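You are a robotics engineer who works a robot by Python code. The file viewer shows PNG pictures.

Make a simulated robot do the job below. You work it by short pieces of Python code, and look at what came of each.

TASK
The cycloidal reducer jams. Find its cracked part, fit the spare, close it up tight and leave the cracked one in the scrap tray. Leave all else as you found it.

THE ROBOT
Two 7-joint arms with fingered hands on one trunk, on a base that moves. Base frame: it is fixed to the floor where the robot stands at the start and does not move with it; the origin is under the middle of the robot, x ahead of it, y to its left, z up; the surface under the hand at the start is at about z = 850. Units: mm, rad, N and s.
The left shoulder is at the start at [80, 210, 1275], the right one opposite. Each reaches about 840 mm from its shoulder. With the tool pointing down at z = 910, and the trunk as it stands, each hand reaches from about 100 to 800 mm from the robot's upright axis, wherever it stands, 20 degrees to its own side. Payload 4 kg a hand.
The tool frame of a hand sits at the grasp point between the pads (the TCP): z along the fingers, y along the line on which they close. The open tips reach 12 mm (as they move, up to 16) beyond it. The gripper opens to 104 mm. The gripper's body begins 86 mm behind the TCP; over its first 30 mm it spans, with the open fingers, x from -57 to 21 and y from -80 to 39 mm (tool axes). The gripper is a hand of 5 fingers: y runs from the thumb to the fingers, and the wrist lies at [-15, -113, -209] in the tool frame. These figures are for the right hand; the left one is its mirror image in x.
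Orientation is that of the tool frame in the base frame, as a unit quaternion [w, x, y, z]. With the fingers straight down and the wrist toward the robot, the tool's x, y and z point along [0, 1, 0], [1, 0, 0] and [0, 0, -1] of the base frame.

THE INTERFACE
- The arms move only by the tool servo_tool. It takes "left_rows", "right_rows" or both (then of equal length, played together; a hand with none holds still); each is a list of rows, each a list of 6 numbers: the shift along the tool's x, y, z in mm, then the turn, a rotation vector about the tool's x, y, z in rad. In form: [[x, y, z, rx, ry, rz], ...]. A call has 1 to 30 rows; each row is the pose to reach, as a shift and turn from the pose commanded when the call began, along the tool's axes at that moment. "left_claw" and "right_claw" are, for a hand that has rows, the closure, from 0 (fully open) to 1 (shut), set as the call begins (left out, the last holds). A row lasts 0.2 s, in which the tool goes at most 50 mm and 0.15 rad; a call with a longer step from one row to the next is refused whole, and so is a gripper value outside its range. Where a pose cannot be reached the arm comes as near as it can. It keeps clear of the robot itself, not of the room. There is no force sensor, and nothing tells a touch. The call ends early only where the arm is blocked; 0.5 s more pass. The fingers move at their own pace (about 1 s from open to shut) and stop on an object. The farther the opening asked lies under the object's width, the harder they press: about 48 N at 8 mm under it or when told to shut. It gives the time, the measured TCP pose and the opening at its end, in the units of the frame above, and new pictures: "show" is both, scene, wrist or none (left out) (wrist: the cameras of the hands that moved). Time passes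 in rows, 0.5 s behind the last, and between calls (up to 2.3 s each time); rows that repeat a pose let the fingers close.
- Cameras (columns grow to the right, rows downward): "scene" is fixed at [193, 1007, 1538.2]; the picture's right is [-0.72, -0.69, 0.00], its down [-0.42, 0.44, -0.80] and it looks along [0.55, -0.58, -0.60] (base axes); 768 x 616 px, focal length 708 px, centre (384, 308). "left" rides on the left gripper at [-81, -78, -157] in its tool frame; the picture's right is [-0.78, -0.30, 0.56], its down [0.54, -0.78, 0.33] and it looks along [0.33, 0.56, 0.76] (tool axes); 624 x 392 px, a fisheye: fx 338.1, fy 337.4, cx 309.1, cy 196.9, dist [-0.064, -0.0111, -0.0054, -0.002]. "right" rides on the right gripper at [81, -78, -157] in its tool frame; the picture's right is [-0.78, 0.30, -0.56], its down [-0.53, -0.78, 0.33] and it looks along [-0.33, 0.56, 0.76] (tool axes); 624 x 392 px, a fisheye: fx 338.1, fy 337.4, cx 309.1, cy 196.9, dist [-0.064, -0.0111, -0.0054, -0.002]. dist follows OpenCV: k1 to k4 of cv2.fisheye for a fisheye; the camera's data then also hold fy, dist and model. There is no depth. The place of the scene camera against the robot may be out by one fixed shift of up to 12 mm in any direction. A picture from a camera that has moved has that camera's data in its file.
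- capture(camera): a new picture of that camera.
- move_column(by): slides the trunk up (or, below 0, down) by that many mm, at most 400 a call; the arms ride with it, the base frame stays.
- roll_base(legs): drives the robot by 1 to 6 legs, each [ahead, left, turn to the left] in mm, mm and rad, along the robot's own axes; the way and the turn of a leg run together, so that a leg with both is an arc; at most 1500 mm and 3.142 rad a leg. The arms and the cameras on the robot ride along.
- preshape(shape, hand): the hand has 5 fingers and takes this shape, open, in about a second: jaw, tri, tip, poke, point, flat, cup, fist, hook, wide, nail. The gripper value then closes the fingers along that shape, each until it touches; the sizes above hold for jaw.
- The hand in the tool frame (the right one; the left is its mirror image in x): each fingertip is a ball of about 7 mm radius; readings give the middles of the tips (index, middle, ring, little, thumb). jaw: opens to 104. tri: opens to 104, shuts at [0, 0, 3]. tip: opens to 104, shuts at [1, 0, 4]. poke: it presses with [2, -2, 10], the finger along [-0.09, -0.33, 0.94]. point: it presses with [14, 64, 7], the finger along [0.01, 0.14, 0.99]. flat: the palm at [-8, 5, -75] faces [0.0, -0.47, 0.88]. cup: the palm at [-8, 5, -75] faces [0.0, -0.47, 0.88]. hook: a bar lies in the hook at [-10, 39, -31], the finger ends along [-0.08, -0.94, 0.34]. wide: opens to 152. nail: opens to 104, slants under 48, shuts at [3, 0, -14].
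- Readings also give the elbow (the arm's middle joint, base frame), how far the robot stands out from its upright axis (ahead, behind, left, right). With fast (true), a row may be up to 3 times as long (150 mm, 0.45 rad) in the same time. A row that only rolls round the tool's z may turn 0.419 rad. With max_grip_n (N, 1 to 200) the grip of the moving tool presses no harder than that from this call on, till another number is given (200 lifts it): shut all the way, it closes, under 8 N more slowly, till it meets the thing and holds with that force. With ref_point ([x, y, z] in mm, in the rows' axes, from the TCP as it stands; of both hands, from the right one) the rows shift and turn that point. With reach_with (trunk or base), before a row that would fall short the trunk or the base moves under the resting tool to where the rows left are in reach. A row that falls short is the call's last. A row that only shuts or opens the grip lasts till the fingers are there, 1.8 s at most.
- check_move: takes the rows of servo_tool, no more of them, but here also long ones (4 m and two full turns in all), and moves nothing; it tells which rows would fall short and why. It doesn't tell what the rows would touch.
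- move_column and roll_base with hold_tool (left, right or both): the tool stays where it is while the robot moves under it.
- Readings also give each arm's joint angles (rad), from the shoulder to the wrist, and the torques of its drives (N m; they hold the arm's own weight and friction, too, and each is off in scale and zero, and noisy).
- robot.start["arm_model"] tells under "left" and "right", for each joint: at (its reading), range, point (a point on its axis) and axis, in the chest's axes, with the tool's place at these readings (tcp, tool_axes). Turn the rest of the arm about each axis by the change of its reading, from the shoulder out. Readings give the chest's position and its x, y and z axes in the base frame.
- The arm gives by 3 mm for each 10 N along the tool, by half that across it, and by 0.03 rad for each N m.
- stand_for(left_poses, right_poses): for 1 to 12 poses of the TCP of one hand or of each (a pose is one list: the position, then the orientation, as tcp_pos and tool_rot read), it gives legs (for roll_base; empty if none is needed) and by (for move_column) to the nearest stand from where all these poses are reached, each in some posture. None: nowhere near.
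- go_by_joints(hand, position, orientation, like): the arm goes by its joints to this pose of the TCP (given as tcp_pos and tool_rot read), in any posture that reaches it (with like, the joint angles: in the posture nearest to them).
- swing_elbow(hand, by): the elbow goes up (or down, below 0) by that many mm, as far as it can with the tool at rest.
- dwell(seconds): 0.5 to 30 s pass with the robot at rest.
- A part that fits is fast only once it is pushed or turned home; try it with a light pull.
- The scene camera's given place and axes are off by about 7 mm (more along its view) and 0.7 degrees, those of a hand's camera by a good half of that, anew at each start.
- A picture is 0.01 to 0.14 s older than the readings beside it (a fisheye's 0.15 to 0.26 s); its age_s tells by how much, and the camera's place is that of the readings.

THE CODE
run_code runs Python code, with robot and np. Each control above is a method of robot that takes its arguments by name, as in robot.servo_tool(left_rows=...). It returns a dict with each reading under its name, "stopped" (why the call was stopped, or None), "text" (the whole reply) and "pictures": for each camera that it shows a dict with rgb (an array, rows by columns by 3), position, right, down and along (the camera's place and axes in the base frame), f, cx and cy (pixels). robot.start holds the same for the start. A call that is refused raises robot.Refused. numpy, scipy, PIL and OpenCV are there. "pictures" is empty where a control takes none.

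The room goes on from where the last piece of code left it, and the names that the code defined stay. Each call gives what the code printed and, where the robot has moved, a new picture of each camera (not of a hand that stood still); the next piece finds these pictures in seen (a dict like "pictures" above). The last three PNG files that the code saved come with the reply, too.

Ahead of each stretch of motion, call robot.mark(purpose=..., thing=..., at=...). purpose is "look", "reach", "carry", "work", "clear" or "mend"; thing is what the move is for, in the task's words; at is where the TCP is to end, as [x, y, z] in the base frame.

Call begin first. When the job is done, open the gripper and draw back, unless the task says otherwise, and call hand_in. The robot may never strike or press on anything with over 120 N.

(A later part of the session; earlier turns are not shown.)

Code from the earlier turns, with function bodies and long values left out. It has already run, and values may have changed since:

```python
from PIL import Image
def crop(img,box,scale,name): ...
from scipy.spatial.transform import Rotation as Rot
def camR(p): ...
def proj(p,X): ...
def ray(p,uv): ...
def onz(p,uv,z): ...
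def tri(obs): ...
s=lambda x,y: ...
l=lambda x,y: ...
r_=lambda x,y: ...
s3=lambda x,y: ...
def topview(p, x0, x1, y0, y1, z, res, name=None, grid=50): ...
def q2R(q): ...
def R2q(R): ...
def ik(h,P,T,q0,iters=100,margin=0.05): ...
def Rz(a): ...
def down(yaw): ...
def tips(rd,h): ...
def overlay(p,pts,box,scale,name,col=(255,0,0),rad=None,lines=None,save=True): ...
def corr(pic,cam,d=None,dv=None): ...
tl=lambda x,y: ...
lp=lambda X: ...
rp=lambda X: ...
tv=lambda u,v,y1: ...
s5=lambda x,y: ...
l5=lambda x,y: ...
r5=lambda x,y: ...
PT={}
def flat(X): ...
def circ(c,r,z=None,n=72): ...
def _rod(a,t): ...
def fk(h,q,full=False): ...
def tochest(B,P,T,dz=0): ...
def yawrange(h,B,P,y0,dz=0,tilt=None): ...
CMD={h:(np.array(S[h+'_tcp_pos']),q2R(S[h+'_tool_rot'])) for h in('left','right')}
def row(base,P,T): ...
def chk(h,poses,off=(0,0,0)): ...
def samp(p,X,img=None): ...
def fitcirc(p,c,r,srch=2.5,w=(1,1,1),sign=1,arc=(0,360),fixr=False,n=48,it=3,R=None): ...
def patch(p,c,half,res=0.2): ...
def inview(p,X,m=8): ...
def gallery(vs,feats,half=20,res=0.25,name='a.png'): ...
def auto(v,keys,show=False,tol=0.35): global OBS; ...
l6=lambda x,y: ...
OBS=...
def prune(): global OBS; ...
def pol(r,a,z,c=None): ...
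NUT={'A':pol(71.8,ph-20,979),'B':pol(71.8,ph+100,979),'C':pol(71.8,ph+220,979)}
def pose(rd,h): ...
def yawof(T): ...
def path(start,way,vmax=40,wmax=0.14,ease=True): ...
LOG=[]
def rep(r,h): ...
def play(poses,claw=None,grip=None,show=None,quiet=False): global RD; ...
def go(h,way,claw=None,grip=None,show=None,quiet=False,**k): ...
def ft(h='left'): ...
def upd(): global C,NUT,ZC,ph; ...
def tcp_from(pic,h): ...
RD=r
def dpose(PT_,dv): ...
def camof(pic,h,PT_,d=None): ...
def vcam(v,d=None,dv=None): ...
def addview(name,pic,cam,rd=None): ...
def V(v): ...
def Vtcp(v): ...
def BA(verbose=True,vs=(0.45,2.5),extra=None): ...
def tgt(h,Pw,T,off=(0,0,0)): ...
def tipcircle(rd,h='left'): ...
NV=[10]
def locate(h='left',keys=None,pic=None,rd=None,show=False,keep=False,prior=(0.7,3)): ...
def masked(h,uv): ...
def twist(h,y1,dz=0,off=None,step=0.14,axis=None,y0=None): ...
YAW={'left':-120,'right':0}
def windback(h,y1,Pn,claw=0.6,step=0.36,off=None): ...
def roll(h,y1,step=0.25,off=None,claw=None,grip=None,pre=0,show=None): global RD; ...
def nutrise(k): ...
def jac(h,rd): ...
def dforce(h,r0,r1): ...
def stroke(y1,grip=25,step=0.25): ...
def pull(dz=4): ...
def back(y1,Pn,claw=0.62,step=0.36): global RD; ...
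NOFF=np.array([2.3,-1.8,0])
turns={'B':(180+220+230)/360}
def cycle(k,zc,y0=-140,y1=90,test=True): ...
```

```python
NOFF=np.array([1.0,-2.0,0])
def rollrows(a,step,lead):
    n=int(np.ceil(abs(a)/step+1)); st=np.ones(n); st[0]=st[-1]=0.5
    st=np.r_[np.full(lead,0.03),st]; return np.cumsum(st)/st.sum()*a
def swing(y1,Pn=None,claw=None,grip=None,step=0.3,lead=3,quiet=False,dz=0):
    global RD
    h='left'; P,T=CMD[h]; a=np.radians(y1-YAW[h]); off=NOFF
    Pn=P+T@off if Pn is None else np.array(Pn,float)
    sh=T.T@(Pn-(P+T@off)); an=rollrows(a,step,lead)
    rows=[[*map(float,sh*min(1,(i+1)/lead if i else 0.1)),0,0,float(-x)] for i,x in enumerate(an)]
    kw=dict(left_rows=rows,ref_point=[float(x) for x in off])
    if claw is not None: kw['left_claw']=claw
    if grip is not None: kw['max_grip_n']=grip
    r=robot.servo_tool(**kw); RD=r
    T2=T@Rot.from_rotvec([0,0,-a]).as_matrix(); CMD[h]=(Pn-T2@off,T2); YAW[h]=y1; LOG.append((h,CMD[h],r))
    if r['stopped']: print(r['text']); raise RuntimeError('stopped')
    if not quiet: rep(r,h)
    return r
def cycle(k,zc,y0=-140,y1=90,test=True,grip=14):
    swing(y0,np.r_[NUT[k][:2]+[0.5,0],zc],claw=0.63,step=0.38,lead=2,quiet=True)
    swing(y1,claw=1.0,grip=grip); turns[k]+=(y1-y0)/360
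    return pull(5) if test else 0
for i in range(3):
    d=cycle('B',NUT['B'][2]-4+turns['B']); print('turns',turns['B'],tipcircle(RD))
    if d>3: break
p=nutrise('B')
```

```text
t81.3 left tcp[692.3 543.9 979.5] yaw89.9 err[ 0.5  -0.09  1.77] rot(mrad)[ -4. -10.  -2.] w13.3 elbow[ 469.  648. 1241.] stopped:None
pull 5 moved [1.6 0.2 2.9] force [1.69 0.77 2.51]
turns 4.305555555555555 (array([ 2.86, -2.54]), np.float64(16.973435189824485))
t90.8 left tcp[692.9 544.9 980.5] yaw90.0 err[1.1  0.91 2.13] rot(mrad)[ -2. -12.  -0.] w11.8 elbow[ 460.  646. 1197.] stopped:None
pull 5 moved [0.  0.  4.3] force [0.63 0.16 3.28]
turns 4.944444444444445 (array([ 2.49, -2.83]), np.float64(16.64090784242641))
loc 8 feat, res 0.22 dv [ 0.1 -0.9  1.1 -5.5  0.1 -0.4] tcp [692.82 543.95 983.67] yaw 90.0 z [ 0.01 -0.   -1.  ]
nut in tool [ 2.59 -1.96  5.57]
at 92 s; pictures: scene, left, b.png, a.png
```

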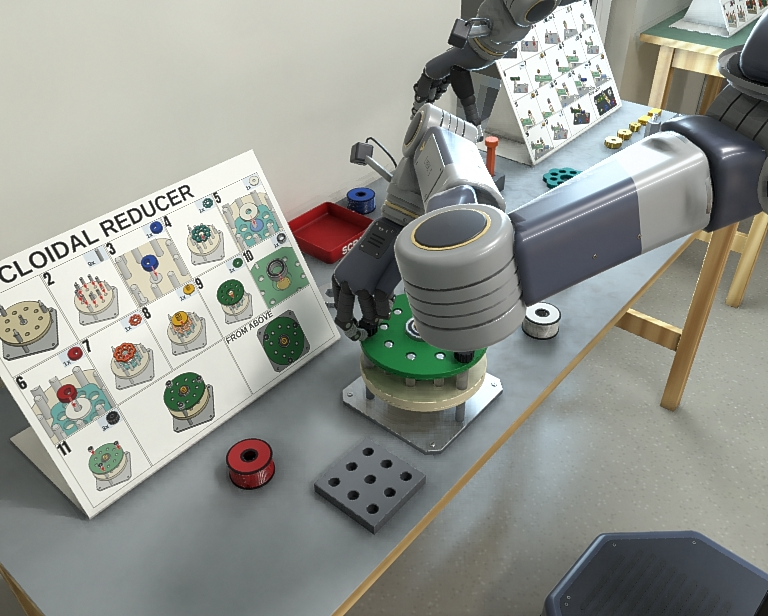

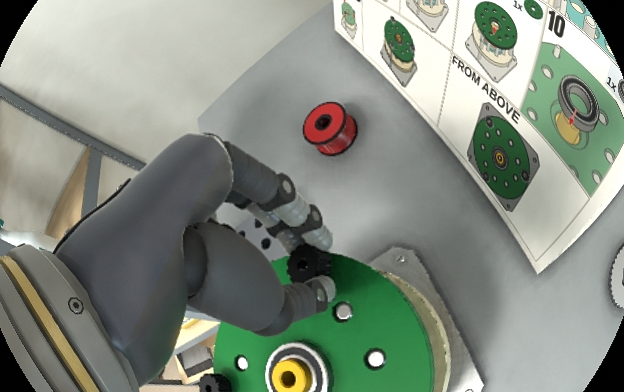

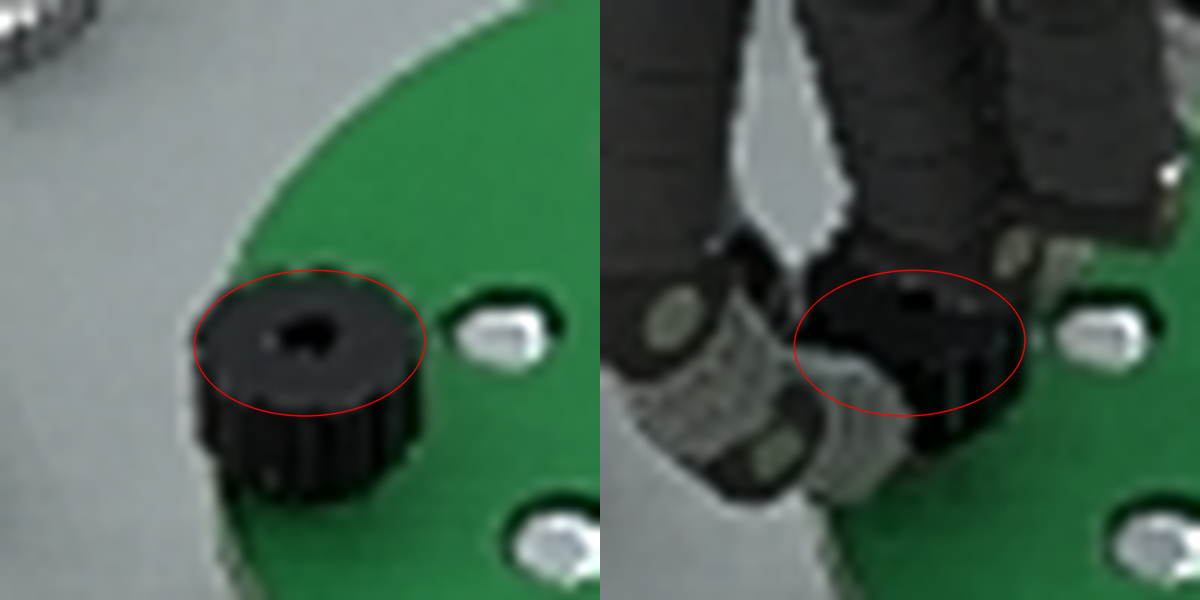

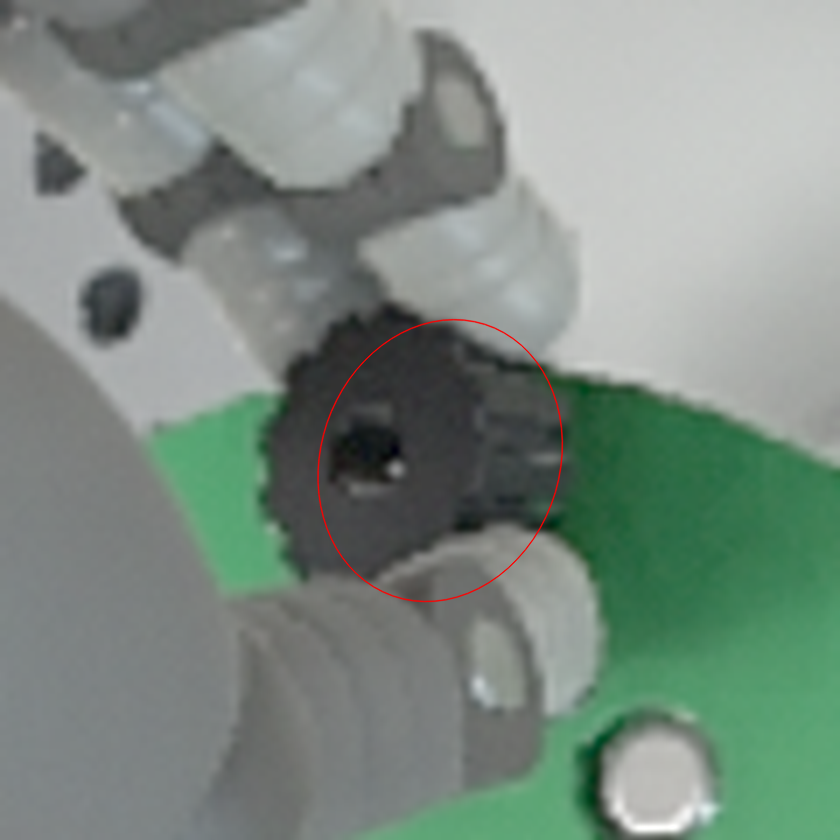

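```python
robot.mark(purpose='carry',thing='cover nut B to the table',at=[680,620,868])
P,T=CMD['left']
play({'left':[(P+[0,0,z],T) for z in(2,6,12,20)]}); ft()
p=locate(show=True,keep=True)
g=dict(p); g['rgb']=(255*(p['rgb']/255.)**0.55).astype(np.uint8)
overlay(g,None,(250,200,400,340),7,'a.png')
crop(robot.capture(camera='scene')['pictures']['scene']['rgb'],(320,260,420,360),10,'b.png')
```

```text
t92.8 left tcp[ 689.7  542.  1003.4] yaw89.9 err[-2.1  -1.99  0.03] rot(mrad)[-4. -0. -2.] w13.0 elbow[ 473.  650. 1259.] stopped:None
[[-9.1, 6.8, 2.7], [7.6, 12.3, 5.3], [25.2, -3.1, -66.2], [36.4, -4.9, -71.1], [2.7, -21.2, 2.1]] q [1.047, 1.497, -1.749, 1.803, 0.988, -1.861, 2.306] tau [-0.28, 16.49, 3.05, 0.67, -0.67, -0.46, -0.04]
loc 6 feat, res 0.09 dv [-0.1 -0.7 -0.8 -5.6 -0.   0.9] tcp [ 689.79  541.35 1004.16] yaw 89.8 z [ 0.  0. -1.]
at 93 s; pictures: scene, left, a.png, b.png
```

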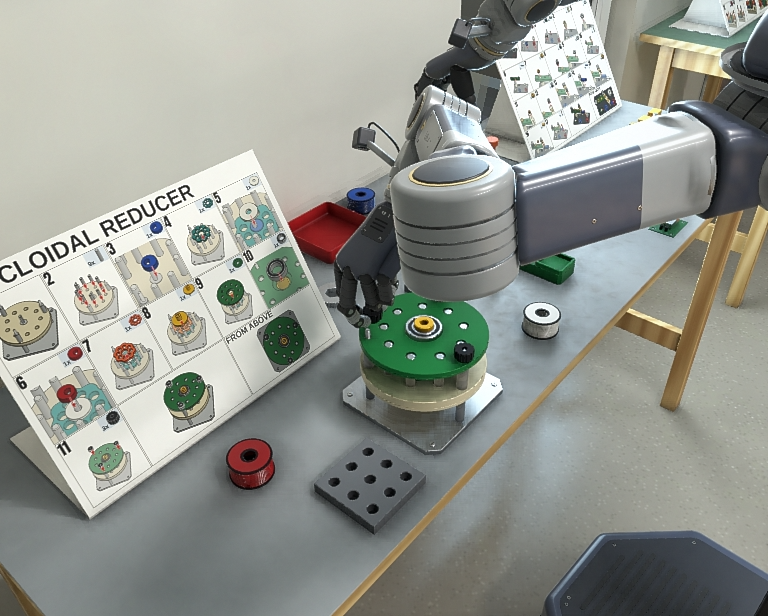

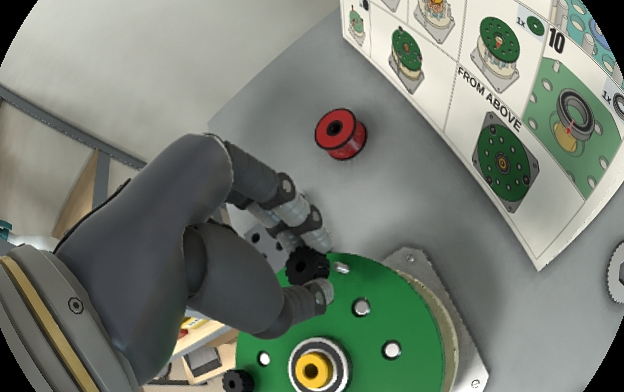

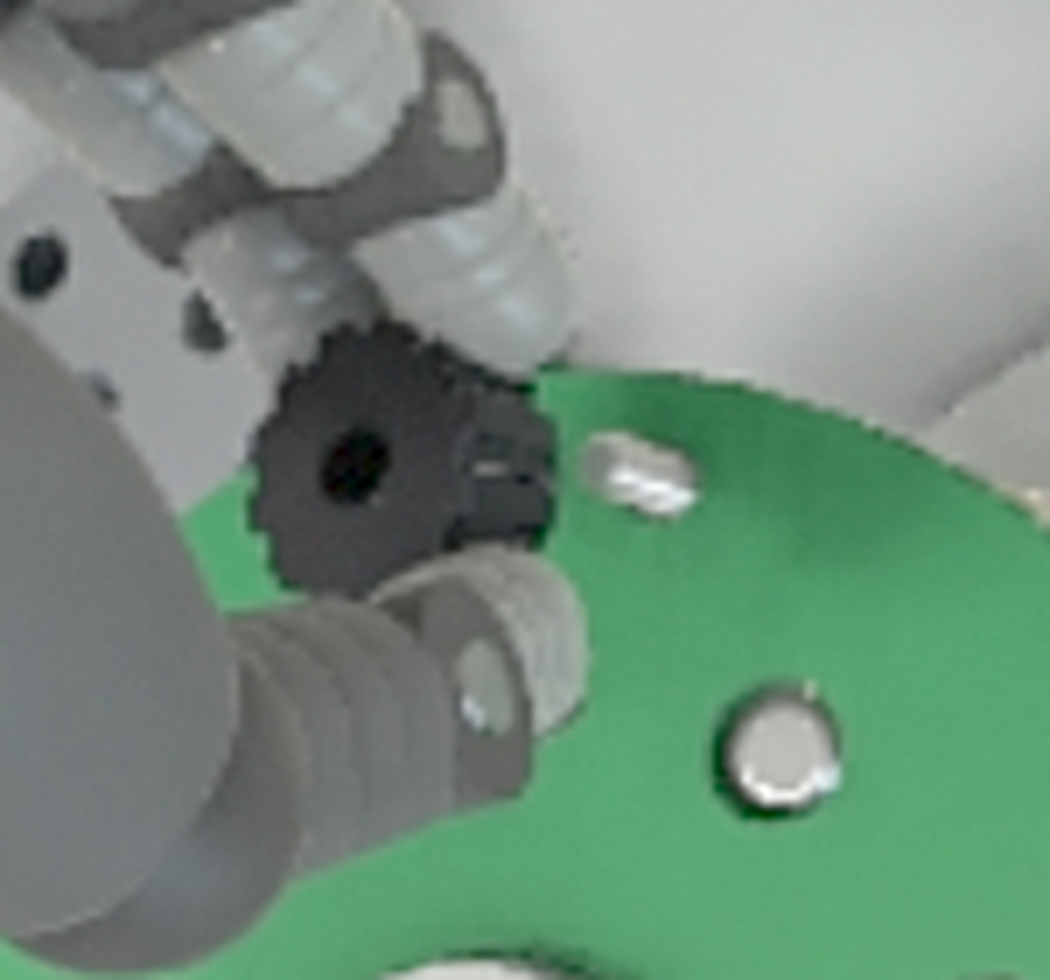

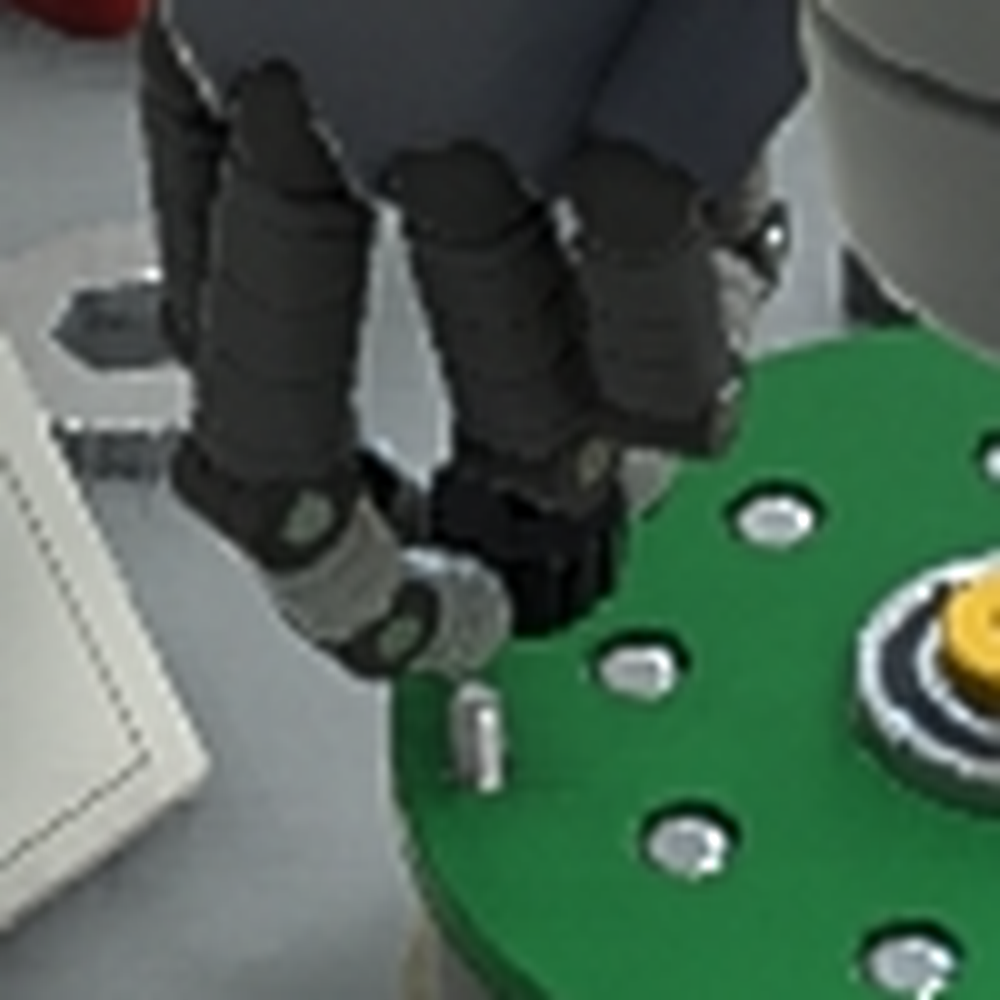

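```python
P,T=p['tcp']
pt=camof(p,'left',(np.zeros(3),np.eye(3)))   # camera in tool frame
for z in(-4,-2,0,2):
    c=onz(pt,(250+357/7,200+466/7),z)[0]; print(z,c, fitcirc(pt,c,12,w=(1,1,1),arc=(-10,60),fixr=True)[0])
c=onz(pt,(250+357/7,200+466/7),-2)[0]
g=dict(pt); g['rgb']=(255*(p['rgb']/255.)**0.55).astype(np.uint8)
overlay(g,None,(270,230,350,300),12,'a.png',lines=[circ(c,12),circ(c,12,10),circ(c,3.3)])
# table height from the block's bottom corners and the spool's foot
b5=PT['blk5']; e1=(PT['blk1']-PT['blk3']+PT['blk7']-PT['blk9'])/4; e2=(PT['blk8']-PT['blk2'])/2; e1[2]=e2[2]=0
sq=lambda z,k=1.6:np.array([b5*[1,1,0]+[0,0,z]+a*k*e1+b*k*e2 for a,b in[(1,1),(1,-1),(-1,-1),(-1,1),(1,1)]])
overlay(V('s0'),None,(305,430,435,540),8,'b.png',lines=[sq(b5[2]),sq(850)])
sA=tri([(p,(250+612/7,200+462/7)),(corr(seen['scene'],'scene'),(320+477/10,260+697/10))]); print('stud top',sA,NUT['B'])
```

```text
-4 [ 4.44 -3.49 -4.  ] [ 3.97 -4.48 -4.  ]
-2 [ 5.58 -2.51 -2.  ] [ 5.25 -3.42 -2.  ]
0 [ 6.72 -1.54  0.  ] [ 6.54 -2.35  0.  ]
2 [ 7.87 -0.56  2.  ] [ 7.83 -1.3   2.  ]
stud top (array([691.09, 541.65, 973.85]), [array([-0.1,  0.2]), array([-0.1,  0. ])]) [690.3  541.99 978.06]
at 93 s; pictures: a.png, b.png
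```

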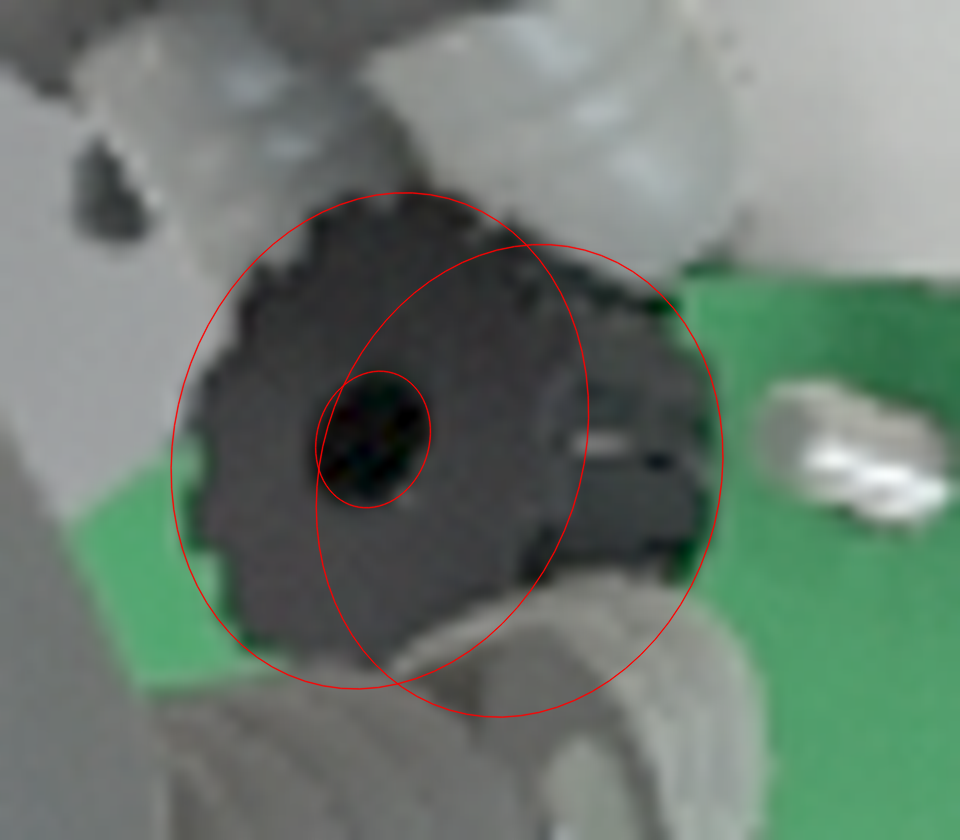

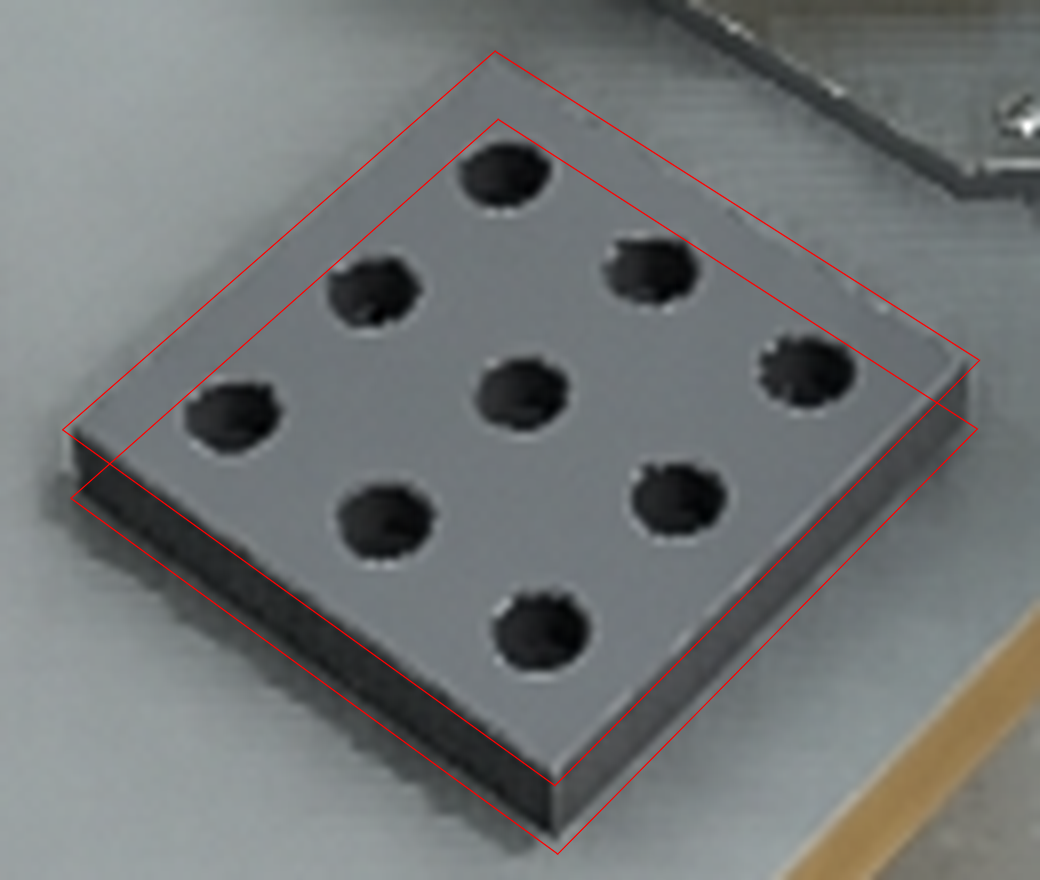

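```python
ZT=850.5; PARK={}
def lin(a,b,n): return [(a[0]+(b[0]-a[0])*f,b[1]) for f in np.linspace(0,1,n+1)[1:]]
def setdown(k,xy,off,hz,yaw=0,via=None):
    T=down(yaw); Pd=np.r_[xy,ZT+hz]-T@np.r_[off[:2],0]
    P0_,T0=CMD['left']; ym=yaw+0.35*(YAW['left']-yaw)
    mid=np.r_[P0_[:2]+(Pd[:2]-P0_[:2])*0.9,max(P0_[2]-5,990)] if via is None else np.array(via,float)
    ps=path(CMD['left'],[(mid,down(ym)),(Pd+[0,0,14],T)],vmax=38)
    ps+=[(Pd+[0,0,z],T) for z in(6,2,0)]
    YAW['left']=yaw; PARK[k]=np.r_[xy,ZT]
    return play({'left':ps})
setdown('B',(745,678),(5.6,-2.5),13.0); ft()
p=locate(show=True,keep=True)
g=dict(p); g['rgb']=(255*(p['rgb']/255.)**0.55).astype(np.uint8)
overlay(g,None,(250,200,400,340),7,'a.png',lines=[circ(PARK['B'],11.3,ZT+15.5)])
overlay(corr(robot.capture(camera='scene')['pictures']['scene'],'scene'),None,(215,370,315,470),10,'b.png',lines=[circ(PARK['B'],11.3,ZT+15.5),circ(PARK['B'],11.3,ZT+3.5)])
```

```text
t96.3 left tcp[746.3 672.  863.8] yaw0.0 err[-1.2 -0.4  0.3] rot(mrad)[-3.  0.  0.] w14.0 elbow[ 362.  672. 1208.] stopped:None
[[-8.7, 6.9, 3.1], [9.0, 11.6, 3.7], [25.2, -3.1, -66.2], [36.4, -4.9, -71.1], [2.7, -21.2, 2.1]] q [1.436, 1.323, -1.991, 1.236, 1.625, -0.459, -0.246] tau [-0.31, 19.02, 3.75, 1.27, 0.15, 0.8, 0.08]
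loc 1 feat, res 0.08 dv [ 0.  -2.1  0.2 -0.3 -0.2 -0.7] tcp [744.25 672.01 863.6 ] yaw 0.0 z [ 0. -0. -1.]
at 96 s; pictures: scene, left, a.png, b.png
```

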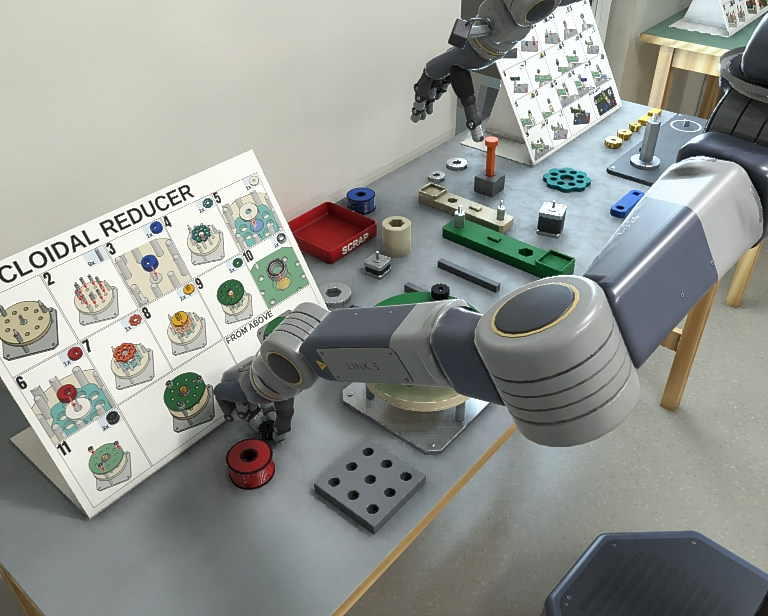

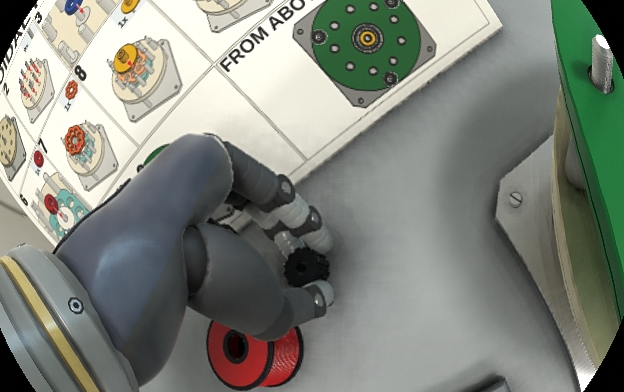

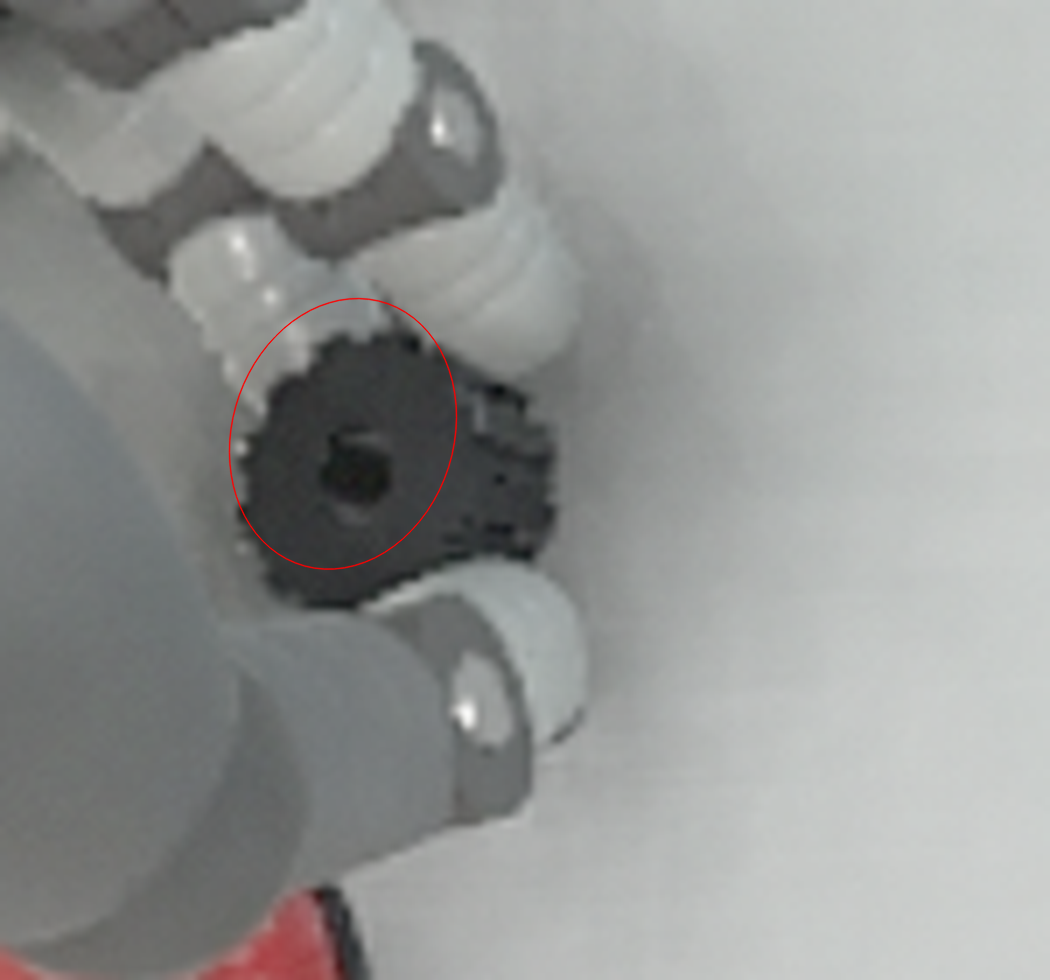

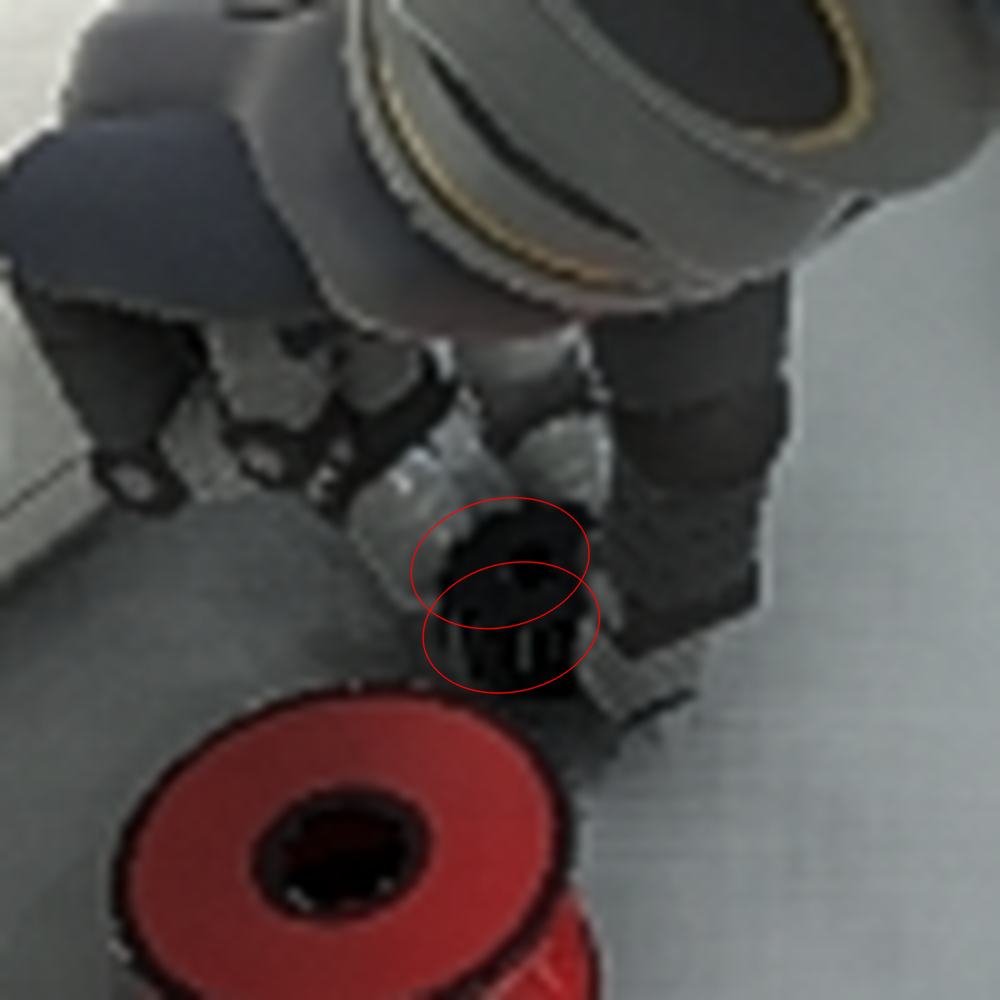

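```python
OBS=[o for o in OBS if o[0]!='l%d'%NV[0]]
def leave_to(way,claw,purpose,thing,yaw,rise=25,sink=0.7,**k):
    P,T=CMD['left']
    robot.mark(purpose='clear',thing=thing[0],at=list(P+[0,0,rise]))
    play({'left':[(P-[0,0,sink],T),(P-[0,0,sink+0.05],T),(P-[0,0,sink],T),(P+[0,0,8],T),(P+[0,0,rise],T)]},claw=claw,quiet=True)
    robot.mark(purpose=purpose,thing=thing[1],at=list(way[-1][0]))
    YAW['left']=yaw
    return go('left',way,**k)
PA=NUT['A']+[0.5,0,-3.5]
print(chk('left',[(np.array([735,640,1000]),down(-40)),(PA+[0,0,30],down(-140))]+[(PA,down(y)) for y in(-140,-100,-50,0,50,90,50,0,-50,-100,-140)]))
leave_to([(np.array([742,650,1000]),down(-25)),(PA+[0,10,35],down(-125)),(PA+[0,0,20]-down(-140)@NOFF,down(-140))],0.62,'reach',('cover nut B','cover nut A'),-140)
p=locate(show=True,keep=True); P,T=p['tcp']; print('nut in tool',T.T@(NUT['A']-P))
```

```text
left hand would fall short: row 11 (row 11: the arm would meet the robot's body; short by 0.0 mm and 0.576 rad; another posture of the arm reaches the last pose; with reach_with the robot looks for a place from which the rows are in reach)
left fingertips at the last pose, as now bent (base frame): [[665.0, 420.0, 972.0], [672.0, 403.0, 972.0], [695.0, 401.0, 1042.0], [703.0, 392.0, 1047.0], [693.0, 430.0, 974.0]]
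t102.8 left tcp[674.  416.3 996.1] yaw-140.3 err[-1.08 -1.2   1.54] rot(mrad)[-3. -1. -5.] w37.5 elbow[ 505.  625. 1240.] stopped:None
loc 13 feat, res 0.24 dv [-0.2  0.6  0.9 -3.9 -6.  -8.3] tcp [673.42 416.09 995.18] yaw -139.8 z [-0.01 -0.   -1.  ]
nut in tool [ 0.74 -3.87 17.1 ]
at 103 s; pictures: scene, left
```

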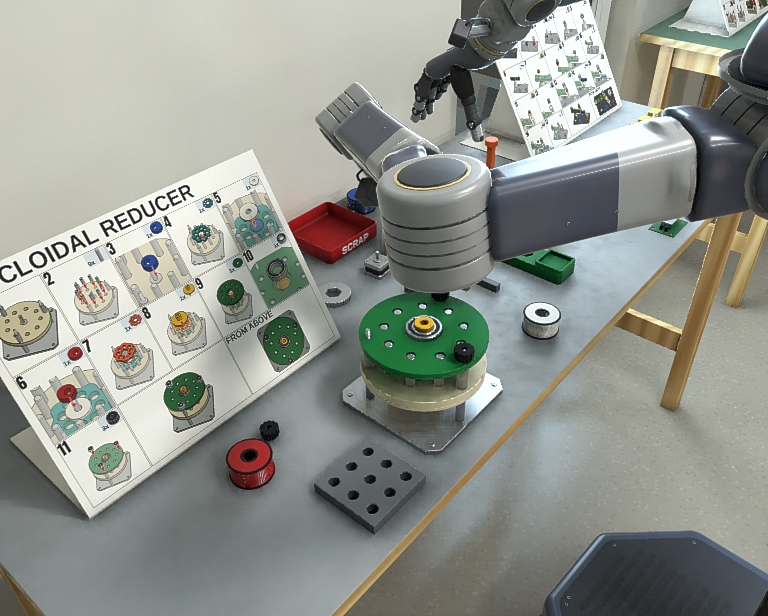

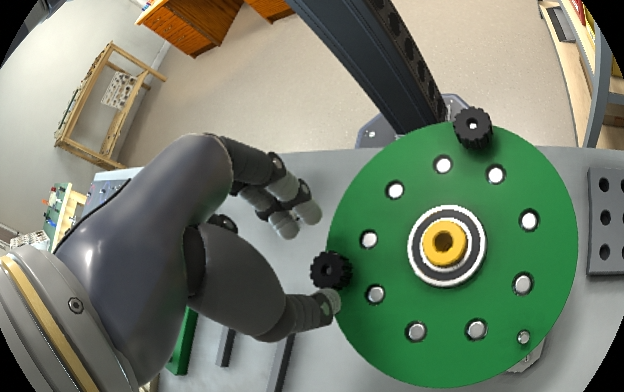

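```python
prune(); BA(extra=flat); upd()
def chkroll(P,y0,y1,n=2):
    ys=[]
    for i in range(n): ys+=list(np.linspace(y0,y1,7))[:-1]+list(np.linspace(y1,y0,7))[:-1]
    out=[]
    t=chk('left',[(P,down(y)) for y in ys[:12]+[y0]]); return t.split('\n')[0]
for y1 in(90,75,60): print(y1,chkroll(NUT['A']-[0,0,3],-140,y1))
```

```text
cost 69.97697435284508 546
scene [ -3.28   6.96  -4.71  -7.13 -16.8    9.46] [1.44 1.21 1.2  1.28 1.56 1.29]
left [ 1.92  0.21  1.69  1.95 -3.15 -1.72] [0.38 0.35 0.48 1.28 1.08 1.38]
right [-1.21  1.25 -2.84  1.45 -0.99 -0.7 ] [1.1  1.1  1.37 3.41 3.52 2.48]
l0 [-0.19 -0.29  0.07  1.5   0.8   0.16]
r0 [-0.08 -0.12  0.07  0.02 -1.37 -0.59]
l1 [0.69 0.15 0.46 0.23 1.22 1.73]
r1 [ 0.21  0.02 -0.03 -0.2   1.43 -0.14]
l2 [ 0.01 -0.67 -1.22  1.62  0.05 -2.7 ]
l11 [-0.26  1.07  0.27  0.43  1.63  1.77]
l12 [-0.42  0.04 -0.05  0.53  0.36  4.53]
l13 [ 0.2  -0.51 -0.11 -1.13 -0.08  1.64]
l14 [ 1.27  0.41 -0.72 -1.68  1.11 -2.78]
l15 [ 0.75 -0.51  0.14 -0.39 -0.01  0.89]
l16 [ 0.83  0.06  0.33  3.93 -2.04 -3.07]
l17 [-0.57 -0.11  0.67 -1.52  0.66 -0.24]
l18 [-0.49  0.24 -0.69 -2.64  0.04  1.81]
l20 [-0.59 -0.01  0.31 -1.36 -4.39 -7.75]
C [648.12 484.5 ] ph -46.18349673908651 ZC 962.3404825761417 R 51.988592929187156 hub [648.13 484.41 975.1 ] blk [587.25 646.06 865.77] {'scene': array([ -3.28,   6.96,  -4.71,  -7.13, -16.8 ,   9.46]), 'left': array([ 1.92,  0.21,  1.69,  1.95, -3.15, -1.72]), 'right': array([-1.21,  1.25, -2.84,  1.45, -0.99, -0.7 ])}
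90 left hand would fall short: row 6, 7, 8, 9 (row 6: joint 6, 7 at its end (1 is at the shoulder); short by 2.0 mm and 1.484 rad; another posture of the arm reaches the last pose; with reach_with the robot looks for a place from which the rows are in reach)
75 left hand would fall short: row 7, 8 (row 7: joint 7 at its end (1 is at the shoulder); short by 1.0 mm and 1.065 rad; another posture of the arm reaches the last pose; with reach_with the robot looks for a place from which the rows are in reach)
60 left hand would fall short: row 7, 8 (row 7: joint 7 at its end (1 is at the shoulder); short by 1.0 mm and 1.344 rad; another posture of the arm reaches the last pose; with reach_with the robot looks for a place from which the rows are in reach)
at 103 s; pictures: scene
```

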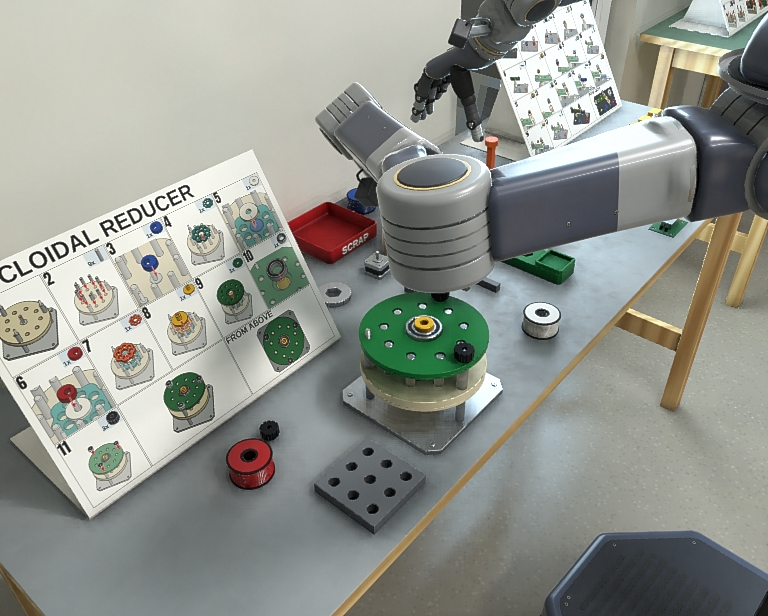

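```python
def rows_of(base,poses):
    out=[];prev=np.zeros(3)
    for P,T in poses:
        r=np.array(row(base,P,T)); v=r[3:]; n=np.linalg.norm(v)
        if n>1e-6:
            c=[v/n*(n+2*np.pi*k) for k in(-1,0,1)]; v=min(c,key=lambda x:np.linalg.norm(x-prev))
        r[3:]=v; prev=v; out.append([float(x) for x in r])
    return out
def chk(h,poses,off=(0,0,0)):
    return robot.check_move(**{h+'_rows':rows_of(CMD[h],[(np.array(P,float)-off,T) for P,T in poses])})['text'].split('\n')[0]
def play(poses,claw=None,grip=None,show=None,quiet=False,**kw0):
    global RD
    n=max(len(v) for v in poses.values()); poses={h:v+[v[-1]]*(n-len(v)) for h,v in poses.items()}
    for i0 in range(0,n,30):
        kw=dict(kw0)
        for h,v in poses.items():
            kw[h+'_rows']=rows_of(CMD[h],v[i0:i0+30])
            if claw is not None and i0==0:
                c=claw.get(h) if isinstance(claw,dict) else claw
                if c is not None: kw[h+'_claw']=float(c)
        if grip is not None and i0==0: kw['max_grip_n']=grip
        if show and i0+30>=n: kw['show']=show
        r=robot.servo_tool(**kw); RD=r
        for h,v in poses.items():
            p=v[min(i0+30,n)-1]; CMD[h]=(np.array(p[0],float),p[1]); LOG.append((h,CMD[h],r))
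        extra=[l for l in r['text'].split('\n') if l and not l.split(':')[0] in r]
        if extra: print('NOTE',extra)
        if r['stopped']:
            print(r['text']); raise RuntimeError('stopped')
    if not quiet:
        for h in poses: rep(r,h)
    return r
def chkroll(P,y0,y1):
    ys=list(np.linspace(y0,y1,7))[:-1]+list(np.linspace(y1,y0,7))
    return chk('left',[(P,down(y)) for y in ys])
for y1 in(90,75,60): print(y1,chkroll(NUT['A']-[0,0,3],-140,y1))
for y1 in(90,75,60): print('C',y1,chkroll(NUT['C']-[0,0,3],-140,y1))
```

```text
90 every row is in reach
75 every row is in reach
60 every row is in reach
C 90 every row is in reach
C 75 every row is in reach
C 60 every row is in reach
at 103 s; pictures: scene
```

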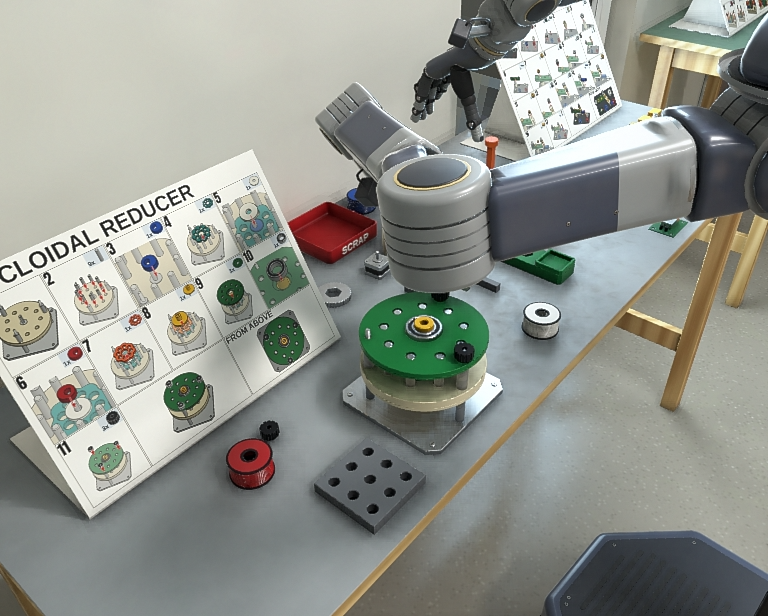

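```python
def descend_nut(k,y0=-140):
    Pn=NUT[k]+[0.8,0.5,-4.0]; T=down(y0)
    play({'left':path(CMD['left'],[(Pn-T@NOFF,T)],vmax=10)},quiet=True)
def first(k,y1=90):
    robot.mark(purpose='work',thing='unscrew cover nut '+k,at=list(NUT[k]))
    y0=YAW['left']; swing(y1,claw=1.0,grip=35,step=0.22,lead=5); turns[k]=(y1-y0)/360
descend_nut('A'); first('A'); print(tipcircle(RD))
for i in range(2):
    cycle('A',NUT['A'][2]-4+turns['A'],test=False); print(turns['A'],tipcircle(RD))
p=nutrise('A')
```

```text
t109.3 left tcp[675.1 431.8 976.1] yaw90.7 err[-3.89 10.67  1.96] rot(mrad)[12. -8. 12.] w0.0 elbow[ 550.  588. 1223.] stopped:None
(array([ 44.96, 166.68]), np.float64(170.42159706869714))
t119.5 left tcp[674.2 421.  977.4] yaw-145.7 err[-4.49  0.37  2.62] rot(mrad)[  15.   -5. 2170.] w15.0 elbow[ 605.  237. 1281.] stopped:None
1.2777777777777777 (array([ 4.99, -2.37]), np.float64(16.979053091738873))
t127.6 left tcp[674.8 421.5 977.3] yaw-145.7 err[-3.89  0.87  1.88] rot(mrad)[  15.  -10. 2170.] w17.5 elbow[ 604.  241. 1286.] stopped:None
1.9166666666666665 (array([ 2.79, -1.99]), np.float64(17.199420389315307))
loc 14 feat, res 0.15 dv [-0.2  1.   1.7 -0.5 -1.7 12.1] tcp [673.88 421.15 975.62] yaw -146.4 z [-0.01  0.01 -1.  ]
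nut in tool [ 3.89 -1.36 -2.58]
at 128 s; pictures: scene, left, b.png, a.png
```

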